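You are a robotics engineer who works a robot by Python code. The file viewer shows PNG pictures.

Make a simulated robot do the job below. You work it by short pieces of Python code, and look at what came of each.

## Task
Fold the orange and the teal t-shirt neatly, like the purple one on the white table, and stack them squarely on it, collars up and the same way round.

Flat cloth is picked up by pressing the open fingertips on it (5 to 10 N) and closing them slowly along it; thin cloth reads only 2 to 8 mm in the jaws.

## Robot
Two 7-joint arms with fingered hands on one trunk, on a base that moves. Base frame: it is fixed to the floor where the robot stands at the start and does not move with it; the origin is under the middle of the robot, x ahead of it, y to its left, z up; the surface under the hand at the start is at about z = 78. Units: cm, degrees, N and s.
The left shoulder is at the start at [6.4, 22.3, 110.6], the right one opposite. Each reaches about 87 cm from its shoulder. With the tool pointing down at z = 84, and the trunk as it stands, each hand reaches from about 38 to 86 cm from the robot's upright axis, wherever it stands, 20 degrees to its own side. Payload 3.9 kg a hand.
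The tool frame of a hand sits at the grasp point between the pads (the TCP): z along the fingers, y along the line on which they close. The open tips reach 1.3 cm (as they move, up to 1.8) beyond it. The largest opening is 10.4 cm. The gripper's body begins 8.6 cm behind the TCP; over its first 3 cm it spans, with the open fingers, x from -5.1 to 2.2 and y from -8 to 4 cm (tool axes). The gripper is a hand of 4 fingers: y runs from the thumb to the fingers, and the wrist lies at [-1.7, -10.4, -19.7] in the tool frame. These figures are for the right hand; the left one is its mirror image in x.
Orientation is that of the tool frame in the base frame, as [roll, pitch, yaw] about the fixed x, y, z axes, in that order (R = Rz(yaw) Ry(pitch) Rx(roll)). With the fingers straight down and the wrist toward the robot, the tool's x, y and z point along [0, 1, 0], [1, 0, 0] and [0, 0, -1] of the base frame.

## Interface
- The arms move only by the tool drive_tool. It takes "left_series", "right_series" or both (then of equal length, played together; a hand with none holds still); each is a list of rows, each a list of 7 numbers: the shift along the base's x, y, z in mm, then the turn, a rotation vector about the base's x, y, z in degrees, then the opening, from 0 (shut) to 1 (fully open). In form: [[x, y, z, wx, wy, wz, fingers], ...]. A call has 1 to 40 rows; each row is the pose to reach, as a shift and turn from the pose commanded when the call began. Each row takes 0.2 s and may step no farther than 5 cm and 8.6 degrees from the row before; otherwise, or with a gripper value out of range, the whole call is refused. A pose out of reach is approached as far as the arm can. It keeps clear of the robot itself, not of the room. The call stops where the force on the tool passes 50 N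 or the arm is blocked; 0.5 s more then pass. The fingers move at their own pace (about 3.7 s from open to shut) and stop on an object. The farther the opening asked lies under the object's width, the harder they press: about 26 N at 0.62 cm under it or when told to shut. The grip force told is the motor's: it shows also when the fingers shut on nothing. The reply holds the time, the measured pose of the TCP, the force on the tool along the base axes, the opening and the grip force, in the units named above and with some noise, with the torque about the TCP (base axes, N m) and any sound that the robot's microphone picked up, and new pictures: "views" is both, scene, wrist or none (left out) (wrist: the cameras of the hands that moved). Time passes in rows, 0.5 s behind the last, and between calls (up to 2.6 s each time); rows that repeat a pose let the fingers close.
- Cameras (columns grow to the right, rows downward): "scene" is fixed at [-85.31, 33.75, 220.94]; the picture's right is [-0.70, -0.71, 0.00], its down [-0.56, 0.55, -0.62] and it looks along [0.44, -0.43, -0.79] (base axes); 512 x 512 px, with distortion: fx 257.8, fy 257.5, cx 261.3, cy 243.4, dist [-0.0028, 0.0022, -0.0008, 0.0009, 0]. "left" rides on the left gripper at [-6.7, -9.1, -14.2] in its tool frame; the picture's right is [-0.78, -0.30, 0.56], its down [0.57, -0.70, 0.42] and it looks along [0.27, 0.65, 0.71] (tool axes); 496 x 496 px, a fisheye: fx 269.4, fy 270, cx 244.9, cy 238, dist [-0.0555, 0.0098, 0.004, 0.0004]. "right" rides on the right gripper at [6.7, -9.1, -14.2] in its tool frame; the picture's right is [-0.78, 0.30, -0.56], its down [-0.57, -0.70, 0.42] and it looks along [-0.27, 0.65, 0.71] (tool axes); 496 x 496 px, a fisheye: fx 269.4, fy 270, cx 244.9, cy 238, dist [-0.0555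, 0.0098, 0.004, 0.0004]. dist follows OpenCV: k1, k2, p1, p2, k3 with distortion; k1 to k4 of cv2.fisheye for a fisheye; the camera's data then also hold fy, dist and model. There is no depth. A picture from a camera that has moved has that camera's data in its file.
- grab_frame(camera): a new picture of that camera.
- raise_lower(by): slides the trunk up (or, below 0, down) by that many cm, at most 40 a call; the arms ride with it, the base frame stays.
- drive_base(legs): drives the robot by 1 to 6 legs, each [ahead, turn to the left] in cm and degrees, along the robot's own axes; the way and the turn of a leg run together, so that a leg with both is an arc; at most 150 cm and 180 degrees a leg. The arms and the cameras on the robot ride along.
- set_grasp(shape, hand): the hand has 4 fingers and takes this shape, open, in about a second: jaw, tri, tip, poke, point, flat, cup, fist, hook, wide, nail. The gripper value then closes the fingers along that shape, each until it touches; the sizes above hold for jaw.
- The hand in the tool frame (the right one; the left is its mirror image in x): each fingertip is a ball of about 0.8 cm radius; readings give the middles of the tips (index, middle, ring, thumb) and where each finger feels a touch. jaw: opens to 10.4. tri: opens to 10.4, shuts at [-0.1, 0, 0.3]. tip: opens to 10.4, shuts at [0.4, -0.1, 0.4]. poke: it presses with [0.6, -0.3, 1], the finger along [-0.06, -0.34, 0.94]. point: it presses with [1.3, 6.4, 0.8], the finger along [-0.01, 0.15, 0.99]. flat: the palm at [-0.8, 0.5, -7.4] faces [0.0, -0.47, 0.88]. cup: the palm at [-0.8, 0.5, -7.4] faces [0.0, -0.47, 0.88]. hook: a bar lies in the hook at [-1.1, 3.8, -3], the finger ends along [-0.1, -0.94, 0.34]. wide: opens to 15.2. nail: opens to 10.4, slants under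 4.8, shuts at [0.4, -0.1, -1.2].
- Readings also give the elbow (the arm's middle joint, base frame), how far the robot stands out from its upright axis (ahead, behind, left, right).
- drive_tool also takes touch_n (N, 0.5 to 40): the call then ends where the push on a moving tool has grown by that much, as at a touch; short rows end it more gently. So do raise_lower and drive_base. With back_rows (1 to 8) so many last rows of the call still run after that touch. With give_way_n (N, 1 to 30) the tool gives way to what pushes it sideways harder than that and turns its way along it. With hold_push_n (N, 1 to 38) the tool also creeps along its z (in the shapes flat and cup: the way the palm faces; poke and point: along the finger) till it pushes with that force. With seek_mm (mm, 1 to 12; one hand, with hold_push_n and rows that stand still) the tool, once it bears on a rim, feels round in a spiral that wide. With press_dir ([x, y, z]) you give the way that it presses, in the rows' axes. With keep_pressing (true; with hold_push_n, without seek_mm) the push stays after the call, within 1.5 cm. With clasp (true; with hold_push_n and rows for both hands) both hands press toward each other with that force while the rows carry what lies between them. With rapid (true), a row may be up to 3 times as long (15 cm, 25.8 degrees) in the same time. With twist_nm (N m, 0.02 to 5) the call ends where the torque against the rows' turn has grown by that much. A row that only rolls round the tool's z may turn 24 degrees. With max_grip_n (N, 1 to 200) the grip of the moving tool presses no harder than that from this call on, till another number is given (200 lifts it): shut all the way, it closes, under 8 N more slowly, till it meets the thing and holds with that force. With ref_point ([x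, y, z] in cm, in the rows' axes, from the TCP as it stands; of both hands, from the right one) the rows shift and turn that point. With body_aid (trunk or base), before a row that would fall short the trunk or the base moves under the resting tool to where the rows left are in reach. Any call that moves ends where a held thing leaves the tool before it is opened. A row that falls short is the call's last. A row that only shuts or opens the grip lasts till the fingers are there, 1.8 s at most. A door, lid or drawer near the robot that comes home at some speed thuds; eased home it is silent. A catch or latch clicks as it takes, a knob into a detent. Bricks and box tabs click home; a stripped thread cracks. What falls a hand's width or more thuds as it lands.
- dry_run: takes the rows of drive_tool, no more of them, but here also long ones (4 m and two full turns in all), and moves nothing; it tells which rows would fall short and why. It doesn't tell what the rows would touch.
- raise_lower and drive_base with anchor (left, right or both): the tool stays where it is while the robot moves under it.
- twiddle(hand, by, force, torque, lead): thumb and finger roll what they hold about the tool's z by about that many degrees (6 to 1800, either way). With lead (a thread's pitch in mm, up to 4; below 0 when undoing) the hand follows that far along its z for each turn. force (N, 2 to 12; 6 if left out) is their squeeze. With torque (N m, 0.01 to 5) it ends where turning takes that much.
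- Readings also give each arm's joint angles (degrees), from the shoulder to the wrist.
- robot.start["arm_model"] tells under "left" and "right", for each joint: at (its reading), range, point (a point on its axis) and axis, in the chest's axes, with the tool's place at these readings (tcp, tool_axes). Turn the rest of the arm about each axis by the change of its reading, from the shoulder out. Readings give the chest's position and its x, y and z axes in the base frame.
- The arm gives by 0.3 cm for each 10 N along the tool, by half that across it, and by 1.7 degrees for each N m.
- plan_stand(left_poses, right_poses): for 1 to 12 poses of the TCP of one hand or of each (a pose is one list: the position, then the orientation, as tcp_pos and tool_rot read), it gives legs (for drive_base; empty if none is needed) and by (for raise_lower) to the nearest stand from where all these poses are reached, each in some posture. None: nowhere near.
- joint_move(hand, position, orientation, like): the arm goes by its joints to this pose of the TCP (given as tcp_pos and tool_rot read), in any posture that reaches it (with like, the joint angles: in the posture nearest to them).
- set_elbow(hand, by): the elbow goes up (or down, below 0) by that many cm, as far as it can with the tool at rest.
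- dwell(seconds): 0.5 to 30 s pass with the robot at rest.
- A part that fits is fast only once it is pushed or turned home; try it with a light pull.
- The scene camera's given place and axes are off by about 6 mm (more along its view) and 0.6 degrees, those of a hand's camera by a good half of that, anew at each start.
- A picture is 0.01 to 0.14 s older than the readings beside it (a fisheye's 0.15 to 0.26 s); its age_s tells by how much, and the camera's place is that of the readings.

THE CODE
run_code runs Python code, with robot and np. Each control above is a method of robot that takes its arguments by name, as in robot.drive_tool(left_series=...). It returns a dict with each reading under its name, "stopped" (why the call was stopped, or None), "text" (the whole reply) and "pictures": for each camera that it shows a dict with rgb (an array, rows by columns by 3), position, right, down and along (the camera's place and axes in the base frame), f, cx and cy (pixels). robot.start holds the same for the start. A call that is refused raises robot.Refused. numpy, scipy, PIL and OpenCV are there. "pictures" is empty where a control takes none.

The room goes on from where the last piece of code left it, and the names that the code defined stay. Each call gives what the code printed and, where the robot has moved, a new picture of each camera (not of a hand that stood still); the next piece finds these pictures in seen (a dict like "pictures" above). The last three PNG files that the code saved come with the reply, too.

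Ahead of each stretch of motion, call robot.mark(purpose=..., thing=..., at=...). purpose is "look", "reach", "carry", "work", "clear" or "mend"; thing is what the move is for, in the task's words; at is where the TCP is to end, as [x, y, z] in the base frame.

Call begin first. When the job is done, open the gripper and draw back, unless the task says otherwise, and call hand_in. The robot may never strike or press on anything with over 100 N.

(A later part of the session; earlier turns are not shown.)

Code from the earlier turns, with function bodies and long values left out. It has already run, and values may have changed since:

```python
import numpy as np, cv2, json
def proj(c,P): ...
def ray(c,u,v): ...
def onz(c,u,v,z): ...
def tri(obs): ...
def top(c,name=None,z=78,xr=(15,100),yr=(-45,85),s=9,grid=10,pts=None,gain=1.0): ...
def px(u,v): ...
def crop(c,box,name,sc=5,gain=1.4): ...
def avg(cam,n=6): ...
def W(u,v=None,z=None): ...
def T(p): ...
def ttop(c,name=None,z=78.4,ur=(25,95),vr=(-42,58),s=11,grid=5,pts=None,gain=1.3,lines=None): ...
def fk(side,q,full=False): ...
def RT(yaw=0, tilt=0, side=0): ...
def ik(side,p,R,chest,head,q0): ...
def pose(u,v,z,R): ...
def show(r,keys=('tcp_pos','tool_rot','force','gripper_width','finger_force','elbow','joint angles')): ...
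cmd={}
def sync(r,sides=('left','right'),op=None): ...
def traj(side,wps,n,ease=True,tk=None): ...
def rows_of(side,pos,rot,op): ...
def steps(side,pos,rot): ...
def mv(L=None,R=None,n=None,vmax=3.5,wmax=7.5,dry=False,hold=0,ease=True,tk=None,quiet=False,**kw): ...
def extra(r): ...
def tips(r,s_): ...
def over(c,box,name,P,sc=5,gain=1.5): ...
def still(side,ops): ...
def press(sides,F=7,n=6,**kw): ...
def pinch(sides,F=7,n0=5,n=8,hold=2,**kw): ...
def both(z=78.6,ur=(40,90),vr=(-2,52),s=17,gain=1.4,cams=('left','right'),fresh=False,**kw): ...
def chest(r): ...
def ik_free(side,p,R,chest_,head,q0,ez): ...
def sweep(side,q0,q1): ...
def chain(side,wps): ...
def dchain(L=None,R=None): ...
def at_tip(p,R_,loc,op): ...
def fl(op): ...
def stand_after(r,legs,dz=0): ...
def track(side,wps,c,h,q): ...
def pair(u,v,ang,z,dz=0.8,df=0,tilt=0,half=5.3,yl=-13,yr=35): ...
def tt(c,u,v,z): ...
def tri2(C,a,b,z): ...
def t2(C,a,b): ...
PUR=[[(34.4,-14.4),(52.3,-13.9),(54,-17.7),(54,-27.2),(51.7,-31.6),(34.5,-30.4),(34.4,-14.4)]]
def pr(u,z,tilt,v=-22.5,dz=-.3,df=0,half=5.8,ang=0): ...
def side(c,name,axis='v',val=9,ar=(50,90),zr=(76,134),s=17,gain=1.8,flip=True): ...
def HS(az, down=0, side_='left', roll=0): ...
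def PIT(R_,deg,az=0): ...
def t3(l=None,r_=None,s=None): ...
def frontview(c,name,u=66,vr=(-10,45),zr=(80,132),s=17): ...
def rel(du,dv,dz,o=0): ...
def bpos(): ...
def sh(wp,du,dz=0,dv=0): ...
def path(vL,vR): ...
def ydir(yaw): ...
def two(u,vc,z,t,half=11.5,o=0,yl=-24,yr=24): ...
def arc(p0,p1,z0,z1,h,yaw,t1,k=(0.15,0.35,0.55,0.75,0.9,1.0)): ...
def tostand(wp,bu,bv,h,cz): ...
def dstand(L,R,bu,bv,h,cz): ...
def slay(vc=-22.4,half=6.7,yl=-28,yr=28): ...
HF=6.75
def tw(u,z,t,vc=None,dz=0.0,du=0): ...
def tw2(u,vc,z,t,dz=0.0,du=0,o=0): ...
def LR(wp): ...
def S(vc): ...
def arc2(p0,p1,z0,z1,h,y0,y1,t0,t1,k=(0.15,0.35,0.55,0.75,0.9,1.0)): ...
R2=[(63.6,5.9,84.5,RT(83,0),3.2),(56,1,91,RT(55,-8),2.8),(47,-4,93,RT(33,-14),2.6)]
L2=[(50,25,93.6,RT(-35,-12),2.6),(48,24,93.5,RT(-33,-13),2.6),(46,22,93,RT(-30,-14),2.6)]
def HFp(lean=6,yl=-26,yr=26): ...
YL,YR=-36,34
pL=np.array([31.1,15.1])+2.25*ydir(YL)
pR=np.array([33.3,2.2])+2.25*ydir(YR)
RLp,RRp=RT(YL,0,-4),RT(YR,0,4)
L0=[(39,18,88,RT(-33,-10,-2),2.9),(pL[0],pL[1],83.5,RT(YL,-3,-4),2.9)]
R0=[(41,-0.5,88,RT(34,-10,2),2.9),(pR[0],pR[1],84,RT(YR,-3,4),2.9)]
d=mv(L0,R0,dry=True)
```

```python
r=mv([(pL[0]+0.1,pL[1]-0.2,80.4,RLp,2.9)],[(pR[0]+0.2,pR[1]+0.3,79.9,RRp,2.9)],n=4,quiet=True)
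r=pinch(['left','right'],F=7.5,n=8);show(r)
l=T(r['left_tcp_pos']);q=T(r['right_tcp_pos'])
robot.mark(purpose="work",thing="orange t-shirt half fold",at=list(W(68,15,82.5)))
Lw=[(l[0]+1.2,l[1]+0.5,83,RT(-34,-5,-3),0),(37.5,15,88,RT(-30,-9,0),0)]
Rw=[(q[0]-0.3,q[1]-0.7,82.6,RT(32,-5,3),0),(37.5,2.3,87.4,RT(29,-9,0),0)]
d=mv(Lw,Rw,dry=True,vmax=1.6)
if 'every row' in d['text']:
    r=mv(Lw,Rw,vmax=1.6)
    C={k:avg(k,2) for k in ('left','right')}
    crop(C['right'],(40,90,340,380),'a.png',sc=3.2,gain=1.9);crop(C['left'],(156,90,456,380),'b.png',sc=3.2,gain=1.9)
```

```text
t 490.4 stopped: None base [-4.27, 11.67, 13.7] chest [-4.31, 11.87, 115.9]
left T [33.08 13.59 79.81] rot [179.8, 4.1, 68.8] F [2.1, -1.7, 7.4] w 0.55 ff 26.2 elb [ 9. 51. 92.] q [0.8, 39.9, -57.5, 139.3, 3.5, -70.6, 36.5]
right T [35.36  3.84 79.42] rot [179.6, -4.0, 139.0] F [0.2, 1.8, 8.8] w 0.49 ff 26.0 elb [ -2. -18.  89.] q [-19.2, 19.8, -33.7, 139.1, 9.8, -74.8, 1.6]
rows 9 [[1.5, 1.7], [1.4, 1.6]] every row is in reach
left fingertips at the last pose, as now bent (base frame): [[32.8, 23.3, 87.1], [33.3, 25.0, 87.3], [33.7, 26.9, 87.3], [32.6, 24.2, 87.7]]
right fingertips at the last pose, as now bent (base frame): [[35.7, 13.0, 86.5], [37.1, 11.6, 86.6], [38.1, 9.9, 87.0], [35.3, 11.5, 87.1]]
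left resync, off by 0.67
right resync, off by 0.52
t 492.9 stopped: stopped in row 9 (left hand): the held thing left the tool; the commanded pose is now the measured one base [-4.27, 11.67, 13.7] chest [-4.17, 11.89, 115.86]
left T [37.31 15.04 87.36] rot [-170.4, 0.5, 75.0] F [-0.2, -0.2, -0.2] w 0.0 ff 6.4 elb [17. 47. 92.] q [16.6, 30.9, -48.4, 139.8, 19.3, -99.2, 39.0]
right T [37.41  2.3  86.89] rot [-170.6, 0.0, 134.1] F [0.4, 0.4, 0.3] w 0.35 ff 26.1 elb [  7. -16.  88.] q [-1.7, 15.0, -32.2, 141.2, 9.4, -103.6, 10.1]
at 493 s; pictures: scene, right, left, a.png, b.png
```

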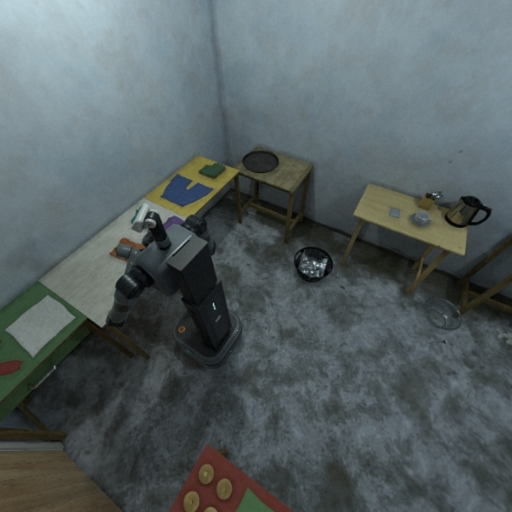

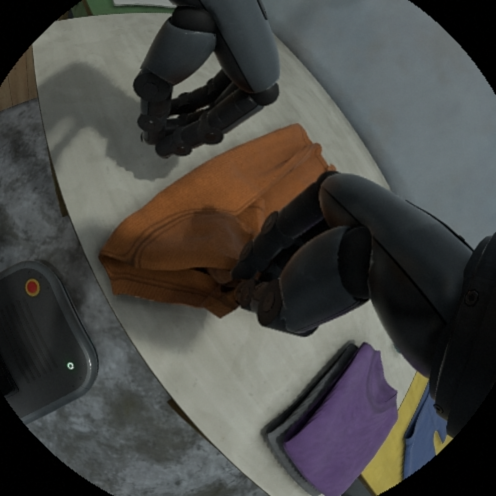

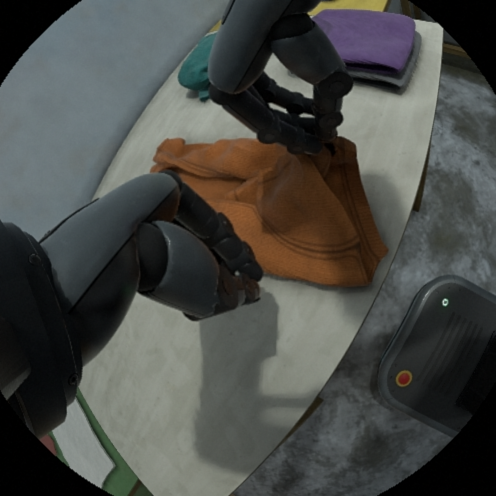

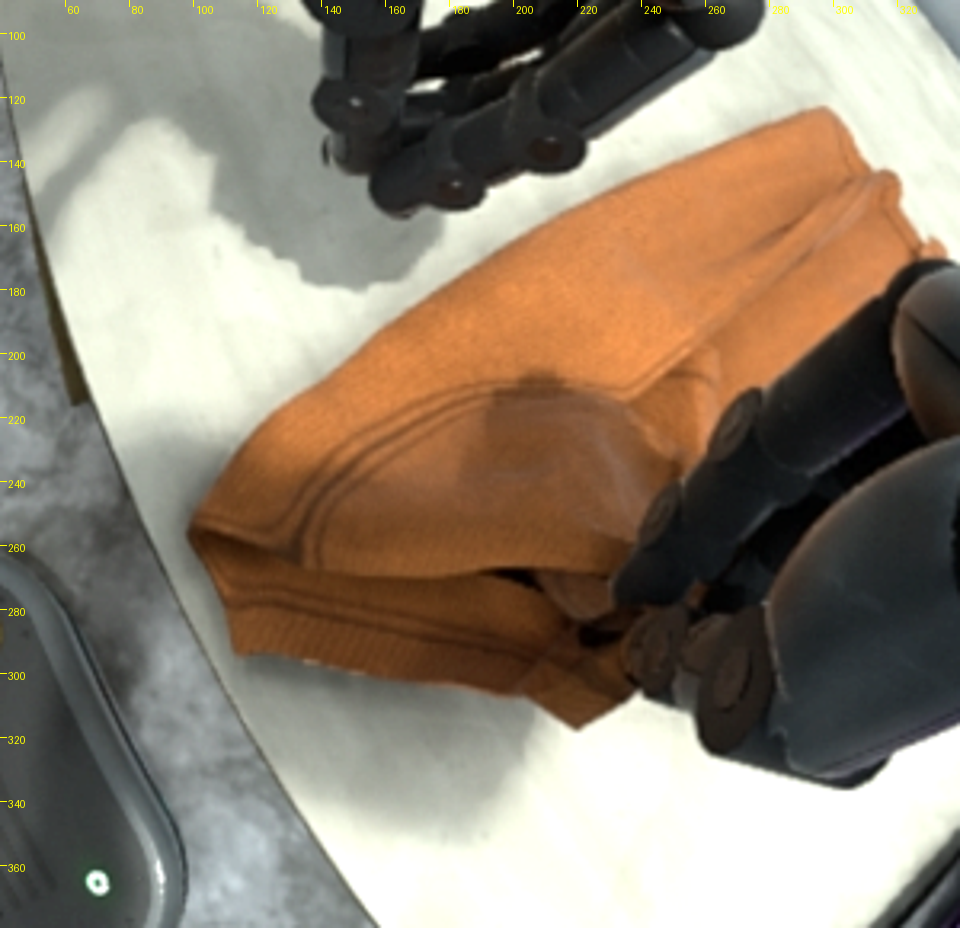

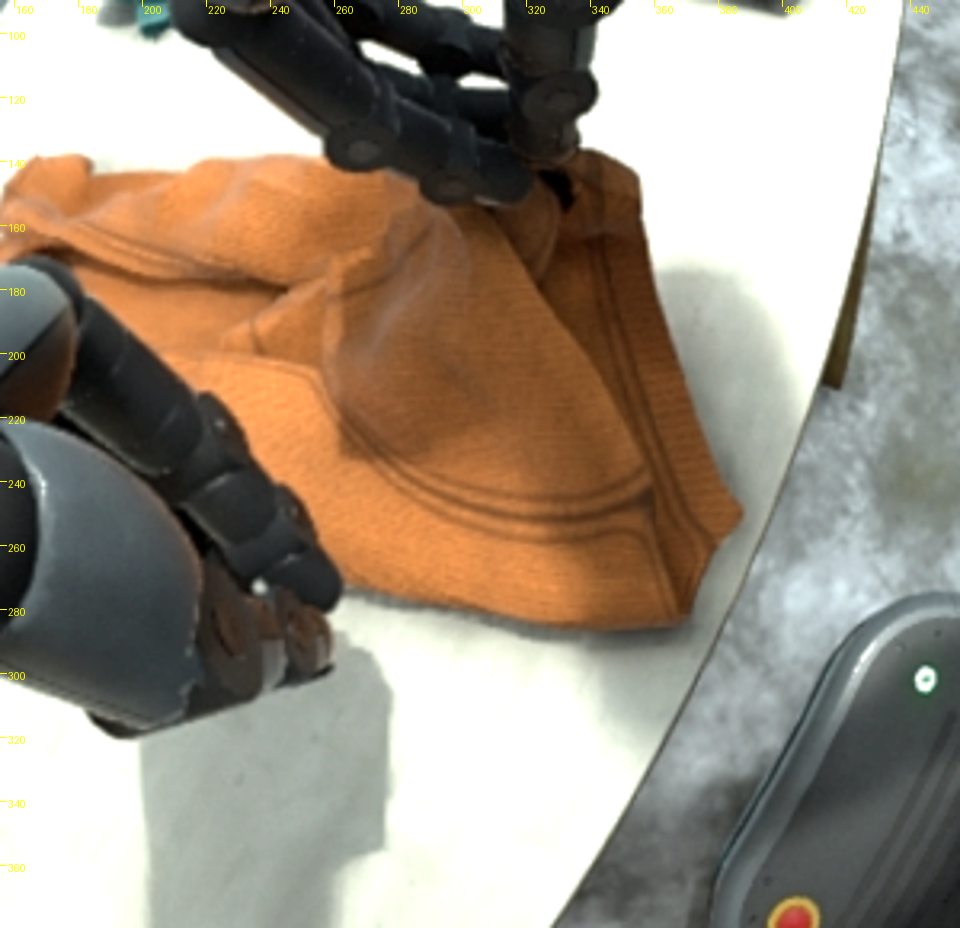

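```python
robot.mark(purpose="mend",thing="orange t-shirt left shoulder",at=list(W(34,13.5,80)))
cmd['left'][2]=0
Lw=[(36,15,85.5,RT(-28,-7,0),1.5),(34.2,14.5,84,RT(-26,-4,0),2.8)]
Rw=[(35.3,2.0,83.5,RT(29,-5,0),0),(33.6,1.6,80.6,RT(29,-2,0),0)]
d=mv(Lw,Rw,dry=True,vmax=1.6)
if 'every row' in d['text']:
    r=mv(Lw,Rw,vmax=1.6,hold=2)
    TP=[T(p) for s_ in ('left','right') for p in tips(r,s_)]
    C=both(z=79.0,ur=(26,56),vr=(-6,26),s=30,pts=TP)
```

```text
rows 6 [[1.0, 1.5], [1.6, 1.8]] every row is in reach
left fingertips at the last pose, as now bent (base frame): [[29.9, 22.0, 83.6], [29.9, 23.8, 83.6], [30.2, 25.7, 83.9], [29.0, 22.9, 83.8]]
right fingertips at the last pose, as now bent (base frame): [[32.1, 11.4, 80.2], [33.4, 10.0, 80.3], [34.4, 8.3, 80.6], [31.8, 10.0, 80.6]]
t 494.9 stopped: None base [-4.27, 11.67, 13.7] chest [-4.19, 11.87, 115.89]
left T [34.15 14.47 84.  ] rot [-176.2, -0.1, 78.8] F [-0.1, -0.1, 0.0] w 2.64 ff 0.0 elb [12. 49. 91.] q [8.1, 34.6, -58.4, 142.0, 1.7, -90.1, 44.9]
right T [33.56  1.58 80.65] rot [-178.0, 0.0, 134.0] F [0.4, 0.3, 0.9] w 0.35 ff 25.7 elb [ -4. -18.  90.] q [-22.7, 21.5, -36.1, 143.7, 0.9, -78.0, 6.1]
at 495 s; pictures: scene, right, left, a.png, b.png
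```

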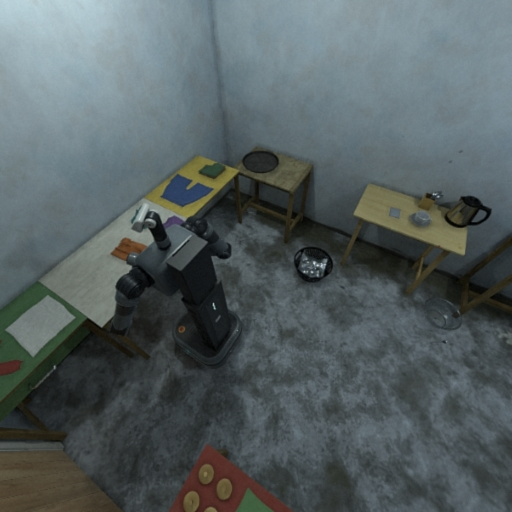

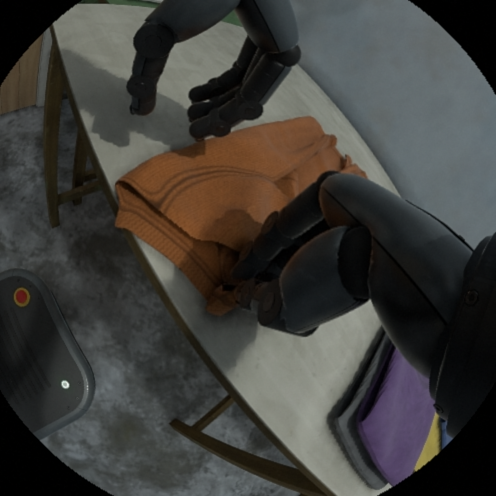

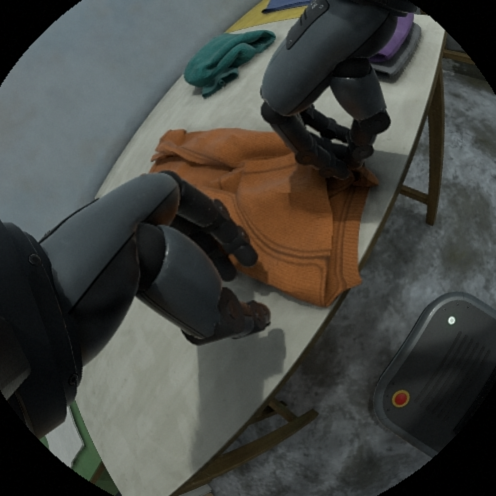

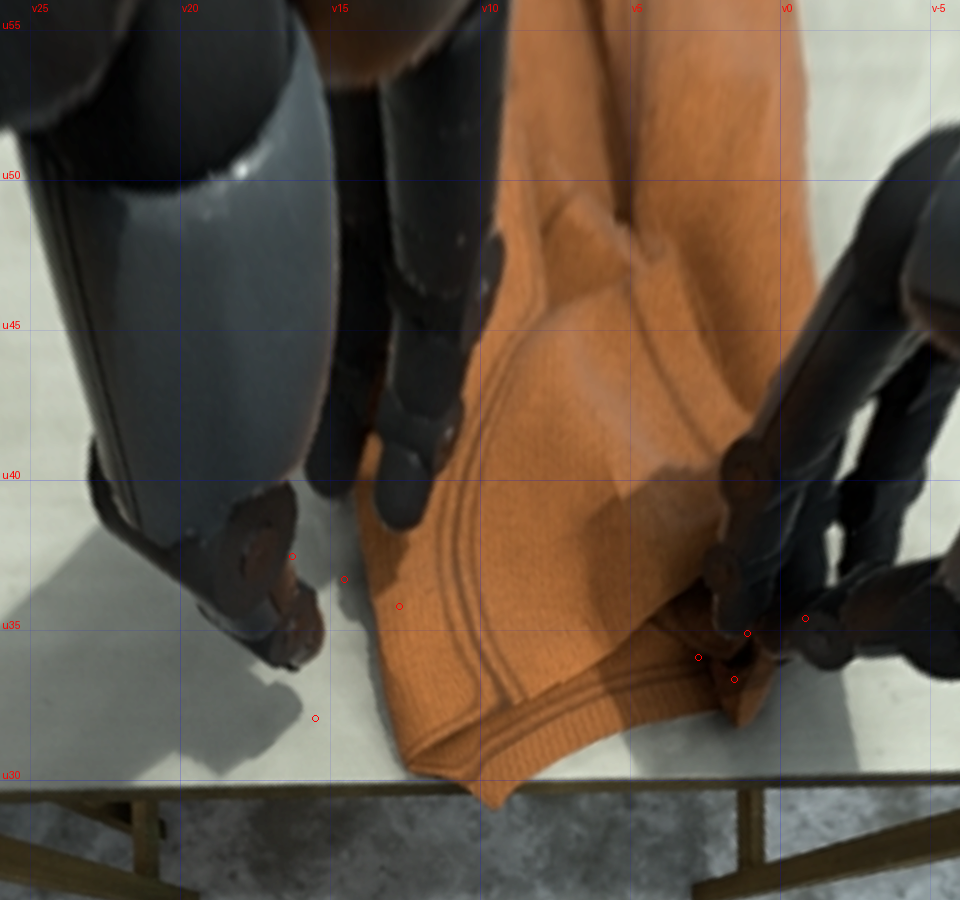

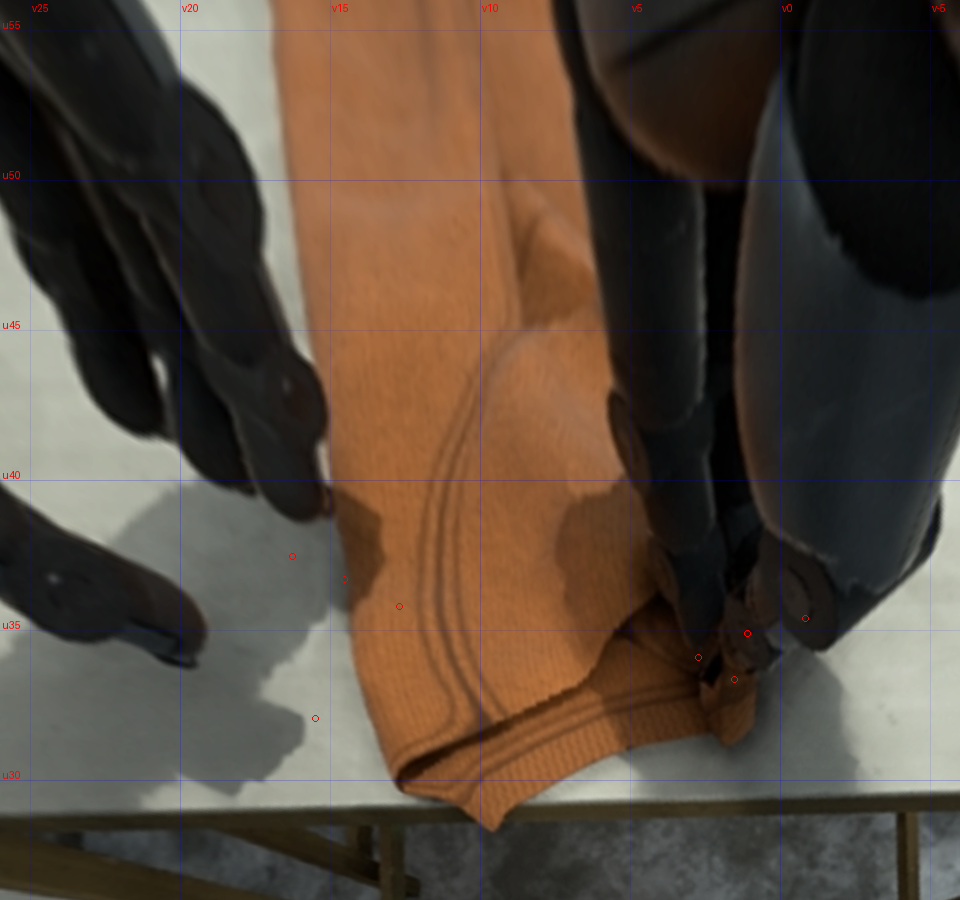

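```python
robot.mark(purpose="mend",thing="orange t-shirt right shoulder",at=list(W(33,-1.5,79.6)))
r=mv([(33.8,11.8,81.2,RT(-30,-2,0),0.8)],n=5,quiet=True)
r=mv([(33.8,11.8,79.3,RT(-30,-2,0),0.8)],n=4,ease=False,touch_n=4)
r=mv(None,[(33.3,-0.9,79.9,RT(52,0,0),0)],n=6,ease=False,touch_n=3)
C=both(z=79.0,ur=(26,56),vr=(-8,24),s=30)
```

```text
left resync, off by 0.76
t 498.0 stopped: stopped in row 4 (left hand): the force on the tool changed by as much as was asked; the commanded pose now lies on the row's line, as far along as the tool got base [-4.27, 11.67, 13.7] chest [-4.24, 11.87, 115.9]
left T [33.78 11.82 80.06] rot [-178.0, -0.2, 74.8] F [-0.1, 0.1, 1.5] w 0.84 ff 0.0 elb [12. 48. 91.] q [7.5, 33.7, -63.6, 135.4, -3.0, -81.3, 44.5]
right T [33.54  1.6  80.68] rot [-178.0, 0.0, 133.9] F [0.4, 0.3, 0.7] w 0.35 ff 26.1 elb [ -4. -18.  90.] q [-22.6, 21.5, -36.0, 143.7, 0.9, -78.1, 6.1]
t 499.7 stopped: None base [-4.27, 11.67, 13.7] chest [-4.23, 11.88, 115.87]
left T [33.78 11.82 80.09] rot [-178.0, -0.2, 74.8] F [-0.2, -0.6, 1.9] w 0.78 ff 0.0 elb [12. 48. 91.] q [7.5, 33.7, -63.5, 135.4, -2.9, -81.4, 44.4]
right T [33.25 -0.89 80.02] rot [179.9, 0.1, 157.1] F [0.4, 1.2, 0.5] w 0.35 ff 26.1 elb [ -5. -15.  89.] q [-24.8, 12.9, -20.7, 143.7, 24.5, -84.7, -30.4]
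at 500 s; pictures: scene, right, left, a.png, b.png
```

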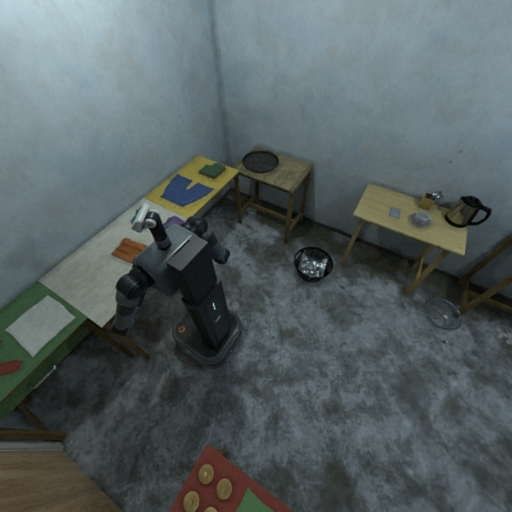

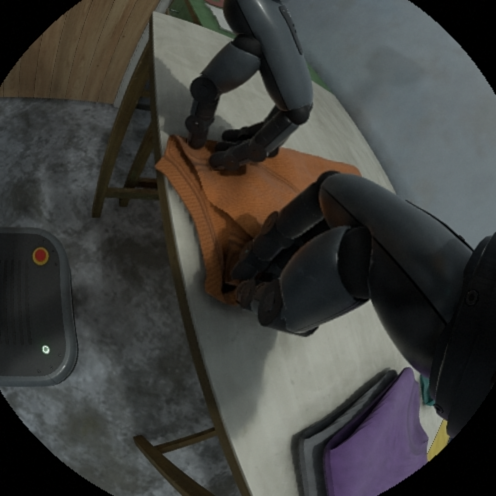

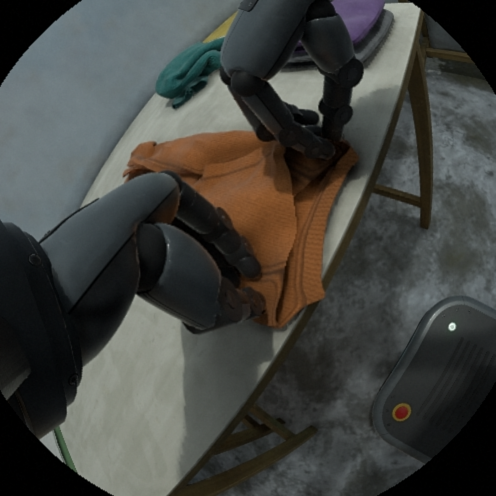

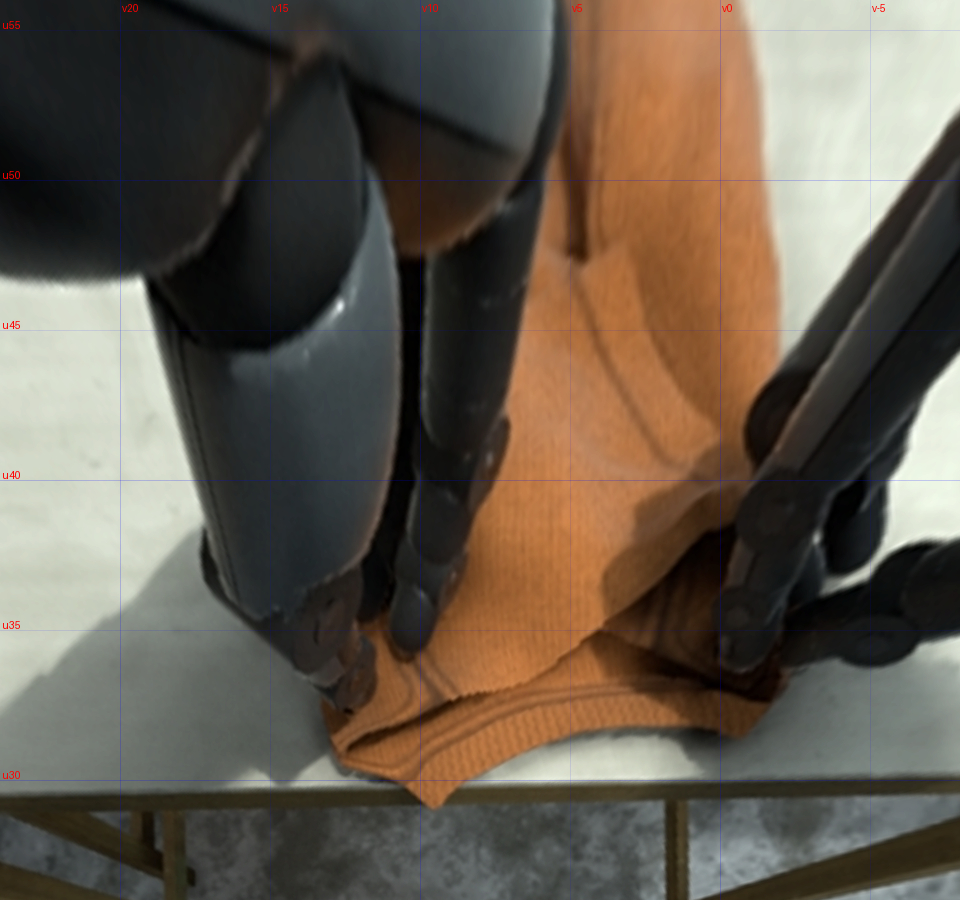

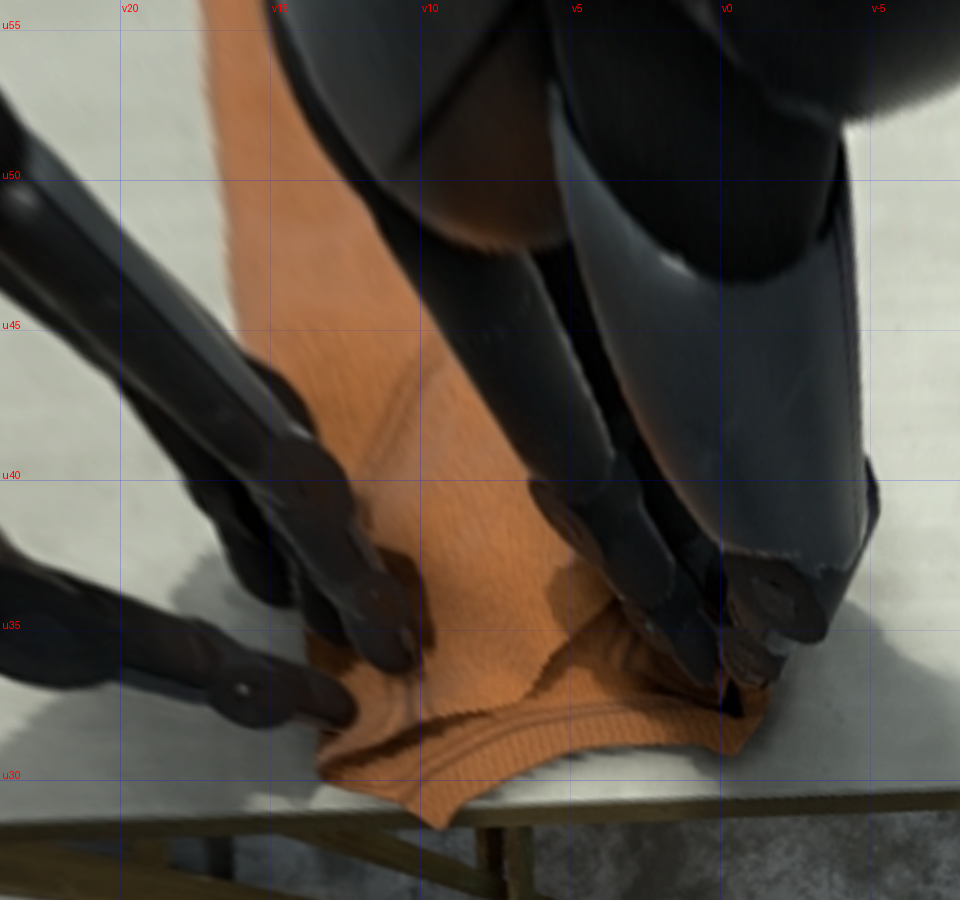

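```python
b=np.array([33.4,-0.9])-1.4*ydir(62)
r=mv([(33.8,11.82,79.95,RT(-30,-2,0),0.8),(33.8,11.82,79.95,RT(-30,-2,0),0.8)],[(33.4,-0.9,79.45,RT(56,0,0),0.6),(b[0],b[1],79.35,RT(62,0,0),3.4)],n=8,hold=3)
robot.mark(purpose="reach",thing="orange t-shirt hem",at=list(W(67,15,80)))
Lw=[(34.3,11.9,83,RT(-30,-7,0),1.0),(41,15,88,RT(-30,-12,0),2.0),(48,21,93,RT(-32,-16,0),2.8)]
Rw=[(b[0]+0.3,b[1],83,RT(60,-6,0),3.4),(41,-3,88,RT(45,-12,0),3.0),(48,-5,93,RT(34,-16,0),2.8)]
d=mv(Lw,Rw,dry=True)
if 'every row' in d['text']:
    r=mv(Lw,Rw)
    C=both(z=79.2,ur=(26,76),vr=(-12,28),s=20)
```

```text
t 502.4 stopped: None base [-4.27, 11.67, 13.7] chest [-4.24, 11.88, 115.88]
left T [33.77 11.81 80.05] rot [-178.0, -0.2, 74.9] F [-0.2, -0.3, 2.7] w 0.78 ff 0.1 elb [12. 48. 91.] q [7.5, 33.7, -63.6, 135.4, -3.0, -81.3, 44.5]
right T [32.69 -2.13 79.53] rot [179.9, 0.1, 167.2] F [0.8, 1.2, 2.6] w 3.39 ff 0.0 elb [ -4. -17.  89.] q [-23.1, 16.6, -15.8, 142.7, 35.8, -87.4, -38.7]
rows 13 [[3.1, 1.5], [3.3, 4.7]] every row is in reach
left fingertips at the last pose, as now bent (base frame): [[41.7, 31.5, 92.3], [42.3, 33.4, 92.3], [42.9, 35.1, 92.7], [39.7, 33.0, 93.1]]
right fingertips at the last pose, as now bent (base frame): [[48.6, 9.9, 91.9], [49.9, 8.5, 92.0], [51.6, 7.2, 92.4], [45.9, 5.5, 93.5]]
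t 505.5 stopped: None base [-4.27, 11.67, 13.7] chest [-4.18, 11.89, 115.9]
left T [47.98 20.99 93.02] rot [-163.9, 0.1, 72.9] F [-0.3, -0.2, 0.4] w 2.7 ff 0.0 elb [25. 49. 98.] q [34.0, 37.4, -32.5, 125.0, 47.9, -101.8, 30.5]
right T [47.95 -5.03 93.07] rot [-163.8, -0.1, 139.0] F [0.3, 0.3, 0.3] w 2.78 ff 0.0 elb [ 20. -21.  93.] q [23.6, 25.8, -14.4, 123.9, 40.1, -112.1, 7.2]
at 505 s; pictures: scene, right, left, a.png, b.png
```

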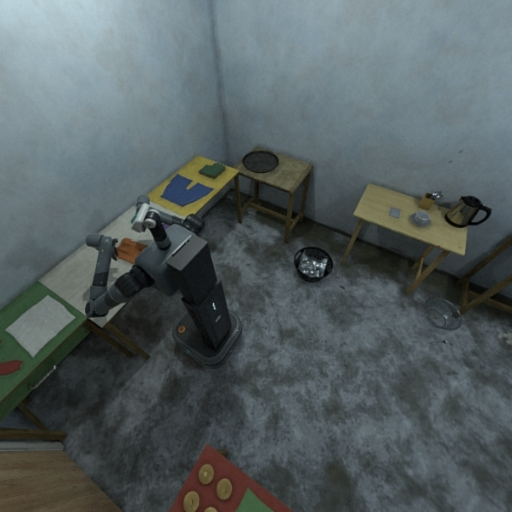

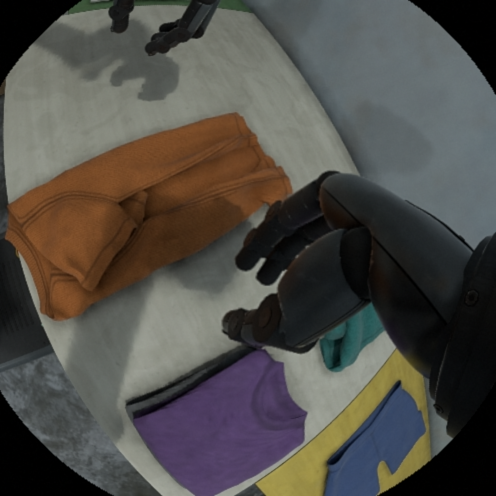

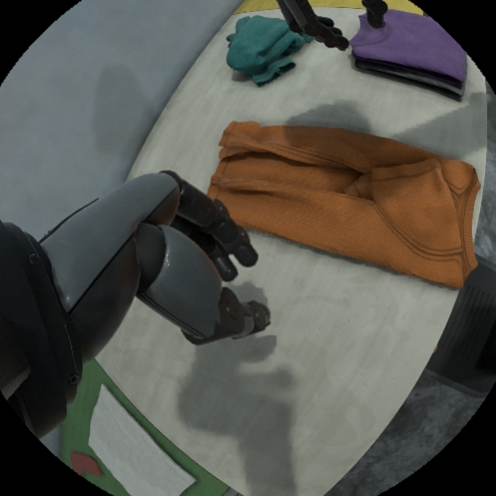

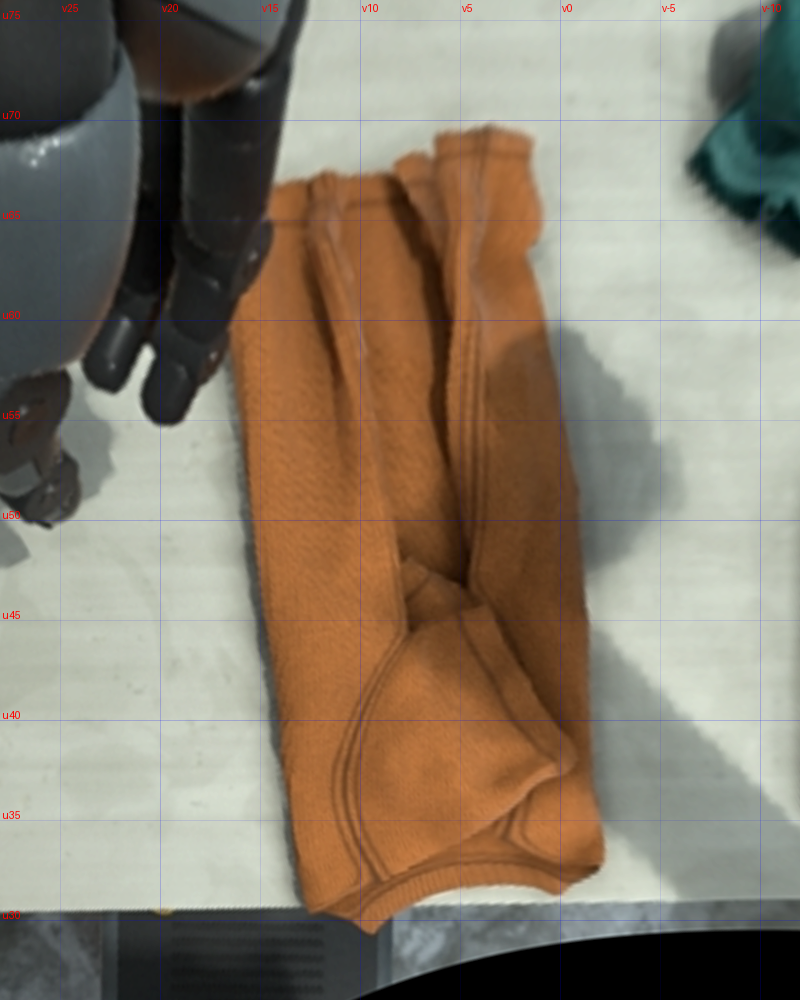

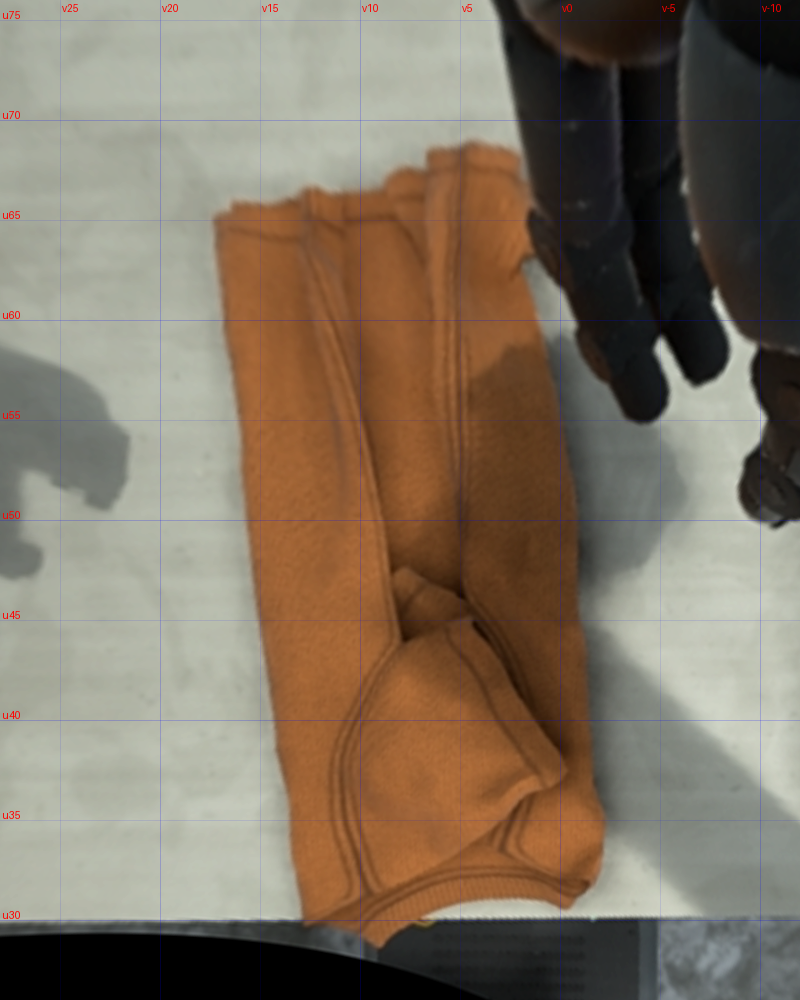

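```python
YL,YR=-15,32
pL=np.array([66.1,13.8])-2.25*ydir(YL);pR=np.array([67.6,5.5])-2.25*ydir(YR);print(pL,pR)
def HH(t1=25):
    L=[(pL[0],pL[1],79.8,RT(YL,0),2.9),(71,15.5,82,RT(-23,0),0),(66,15.5,91,RT(-23,5),0),(57,15.5,95,RT(-23,12),0),(47,15.5,90.5,RT(-23,20),0),(42.5,15.5,82,RT(-23,t1),0),(38,15.5,82,RT(-23,t1),2.8),(38,15.5,86,RT(-23,10),2.8)]
    R=[(pR[0],pR[1],79.3,RT(YR,0),2.9),(71,5,81.5,RT(24,0),0),(66,5,90.5,RT(24,5),0),(57,5,94.5,RT(24,12),0),(47,5,90,RT(24,20),0),(42.5,5,81.5,RT(24,t1),0),(38,5,81.5,RT(24,t1),2.8),(38,5,85.5,RT(24,10),2.8)]
    return L,R
for t1 in (25,15): dchain(*HH(t1))
L0=[(pL[0],pL[1],84,RT(YL,0),2.9)];R0=[(pR[0],pR[1],84,RT(YR,0),2.9)]
d=mv(L0,R0,dry=True)
if 'every row' in d['text']:
    r=mv(L0,R0)
    TP=[T(p) for s_ in ('left','right') for p in tips(r,s_)]
    C=both(z=79.0,ur=(52,76),vr=(-5,25),s=32,pts=TP)
```

```text
[63.92666689 14.38234285] [65.69189178  4.30768166]
['every row is in reach']
['every row is in reach']
rows 8 [[3.1, 3.7], [3.4, 2.5]] every row is in reach
left fingertips at the last pose, as now bent (base frame): [[60.3, 29.4, 83.6], [60.3, 31.4, 83.6], [60.3, 33.4, 83.9], [55.8, 30.3, 83.7]]
right fingertips at the last pose, as now bent (base frame): [[63.2, 23.2, 83.7], [64.6, 21.9, 83.7], [66.1, 20.5, 84.1], [60.7, 19.3, 83.7]]
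t 507.6 stopped: None base [-4.27, 11.67, 13.7] chest [-4.18, 11.89, 115.92]
left T [63.94 14.35 84.01] rot [-180.0, 0.1, 89.8] F [-0.4, -0.3, -0.2] w 2.7 ff 0.1 elb [28. 41. 97.] q [40.8, 23.2, -44.5, 89.8, 22.1, -71.7, 40.7]
right T [65.7   4.28 84.01] rot [-179.9, -0.2, 137.1] F [-0.3, 0.3, 0.6] w 2.75 ff 0.1 elb [ 26. -16.  96.] q [37.6, 20.1, -29.1, 85.3, 34.0, -69.8, 4.9]
at 508 s; pictures: scene, right, left, a.png, b.png
```

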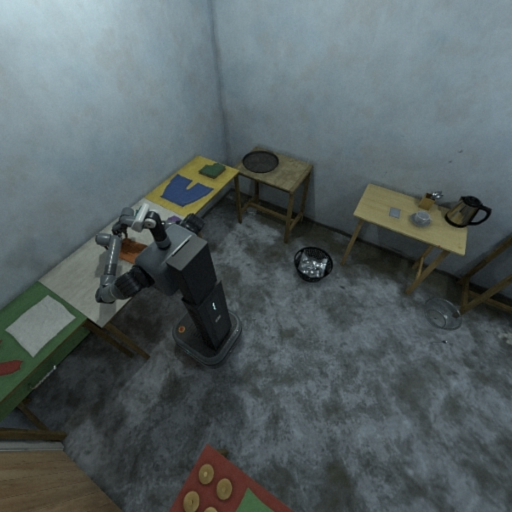

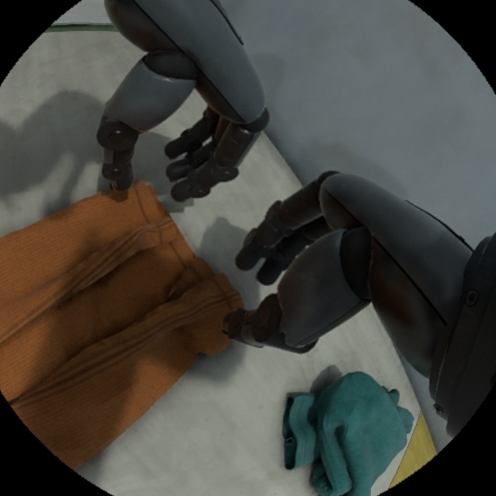

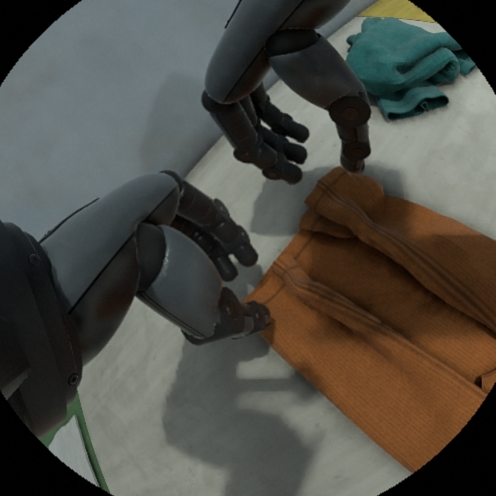

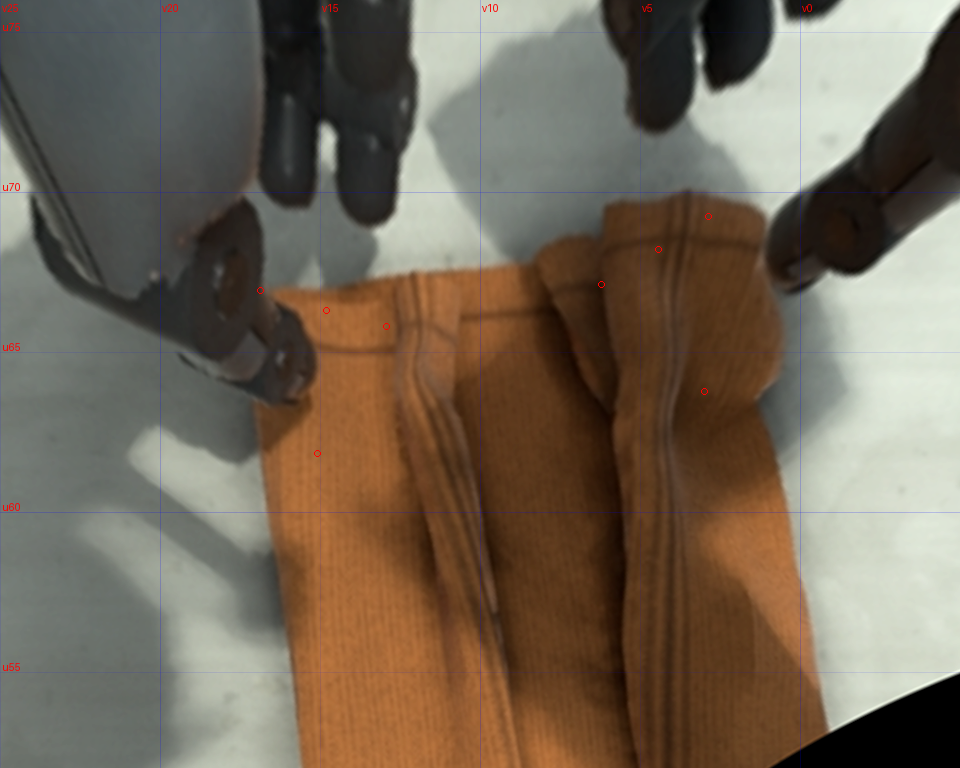

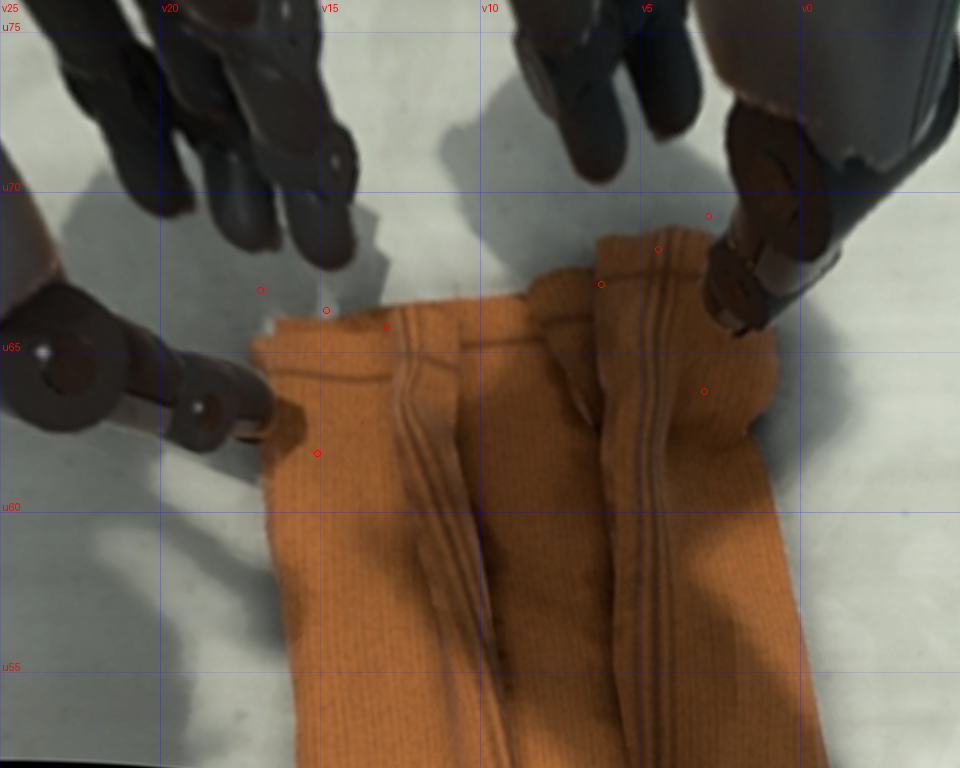

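```python
import inspect
print(pL,pR,YL,YR,HF)
print(HH(25))
```

```text
[63.92666689 14.38234285] [65.69189178  4.30768166] -15 32 6.75
([(np.float64(63.92666689084959), np.float64(14.382342851480672), 79.8, array([[ 0.00174533,  0.99999848,  0.        ],
       [ 0.99999848, -0.00174533,  0.        ],
       [ 0.        ,  0.        , -1.        ]]), 2.9), (71, 15.5, 82, array([[ 0.14090123,  0.99002366,  0.        ],
       [ 0.99002366, -0.14090123,  0.        ],
       [ 0.        ,  0.        , -1.        ]]), 0), (66, 15.5, 91, array([[ 0.14090123,  0.98625632,  0.08628625],
       [ 0.99002366, -0.14036506, -0.01228035],
       [ 0.        ,  0.08715574, -0.9961947 ]]), 0), (57, 15.5, 95, array([[ 0.14090123,  0.96838927,  0.20583749],
       [ 0.99002366, -0.1378222 , -0.02929501],
       [ 0.        ,  0.20791169, -0.9781476 ]]), 0), (47, 15.5, 90.5, array([[ 0.14090123,  0.93031793,  0.33860803],
       [ 0.99002366, -0.13240385, -0.04819106],
       [ 0.        ,  0.34202014, -0.93969262]]), 0), (42.5, 15.5, 82, array([[ 0.14090123,  0.89726615,  0.41840208],
       [ 0.99002366, -0.12769988, -0.05954743],
       [ 0.        ,  0.42261826, -0.90630779]]), 0), (38, 15.5, 82, array([[ 0.14090123,  0.89726615,  0.41840208],
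       [ 0.99002366, -0.12769988, -0.05954743],
       [ 0.        ,  0.42261826, -0.90630779]]), 2.8), (38, 15.5, 86, array([[ 0.14090123,  0.97498297,  0.1719158 ],
       [ 0.99002366, -0.13876063, -0.02446724],
       [ 0.        ,  0.17364818, -0.98480775]]), 2.8)], [(np.float64(65.69189178364803), np.float64(4.307681655475289), 79.3, array([[-0.73016228,  0.68327377,  0.        ],
       [ 0.68327377,  0.73016228,  0.        ],
       [ 0.        ,  0.        , -1.        ]]), 2.9), (71, 5, 81.5, array([[-0.62796306,  0.77824315,  0.        ],
       [ 0.77824315,  0.62796306,  0.        ],
       [ 0.        ,  0.        , -1.        ]]), 0), (66, 5, 90.5, array([[-0.62796306,  0.7752817 ,  0.06782836],
       [ 0.77824315,  0.62557347,  0.05473059],
       [ 0.        ,  0.08715574, -0.9961947 ]]), 0), (57, 5, 94.5, array([[-0.62796306,  0.76123667,  0.16180585],
       [ 0.77824315,  0.61424056,  0.13056086],
       [ 0.        ,  0.20791169, -0.9781476 ]]), 0), (47, 5, 90, array([[-0.62796306,  0.73130934,  0.26617483],
       [ 0.77824315,  0.59009225,  0.21477601],
       [ 0.        ,  0.34202014, -0.93969262]]), 0), (42.5, 5, 81.5, array([[-0.62796306,  0.70532783,  0.32889977],
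       [ 0.77824315,  0.56912781,  0.26538866],
       [ 0.        ,  0.42261826, -0.90630779]]), 0), (38, 5, 81.5, array([[-0.62796306,  0.70532783,  0.32889977],
       [ 0.77824315,  0.56912781,  0.26538866],
       [ 0.        ,  0.42261826, -0.90630779]]), 2.8), (38, 5, 85.5, array([[-0.62796306,  0.76641989,  0.1351405 ],
       [ 0.77824315,  0.61842289,  0.10904464],
       [ 0.        ,  0.17364818, -0.98480775]]), 2.8)])
at 508 s; pictures: none, as the robot has not moved
```

```python
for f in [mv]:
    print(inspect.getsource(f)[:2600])
C=both(ur=(25,80),vr=(-35,30),s=13,lines=PUR)
c=avg('scene',4);ttop(c,'c.png',z=79,lines=PUR,s=9)
print(cmd, bpos())
```

```text
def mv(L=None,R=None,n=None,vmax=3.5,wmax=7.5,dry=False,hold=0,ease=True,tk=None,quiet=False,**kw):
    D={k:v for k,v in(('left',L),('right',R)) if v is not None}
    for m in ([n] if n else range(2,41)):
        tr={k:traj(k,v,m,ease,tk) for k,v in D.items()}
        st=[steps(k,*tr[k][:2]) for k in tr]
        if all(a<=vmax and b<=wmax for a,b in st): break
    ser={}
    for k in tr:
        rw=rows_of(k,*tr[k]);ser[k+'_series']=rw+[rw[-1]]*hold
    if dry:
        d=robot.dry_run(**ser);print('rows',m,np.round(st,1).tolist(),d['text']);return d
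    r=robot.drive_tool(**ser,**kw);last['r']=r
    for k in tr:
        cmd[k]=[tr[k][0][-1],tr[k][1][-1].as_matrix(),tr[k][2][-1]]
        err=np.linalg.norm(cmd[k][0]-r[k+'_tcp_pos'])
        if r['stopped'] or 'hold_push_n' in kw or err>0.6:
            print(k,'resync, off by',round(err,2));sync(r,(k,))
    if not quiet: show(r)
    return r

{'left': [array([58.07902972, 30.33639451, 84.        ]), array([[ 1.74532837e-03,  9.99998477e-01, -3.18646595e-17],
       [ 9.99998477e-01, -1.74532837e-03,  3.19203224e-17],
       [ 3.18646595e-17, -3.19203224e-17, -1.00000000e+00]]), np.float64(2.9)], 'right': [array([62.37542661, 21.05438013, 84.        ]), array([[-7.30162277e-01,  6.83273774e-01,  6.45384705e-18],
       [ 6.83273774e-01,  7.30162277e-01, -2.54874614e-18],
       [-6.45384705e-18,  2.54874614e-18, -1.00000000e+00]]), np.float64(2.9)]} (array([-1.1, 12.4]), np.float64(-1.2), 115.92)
at 508 s; pictures: a.png, b.png, c.png
```

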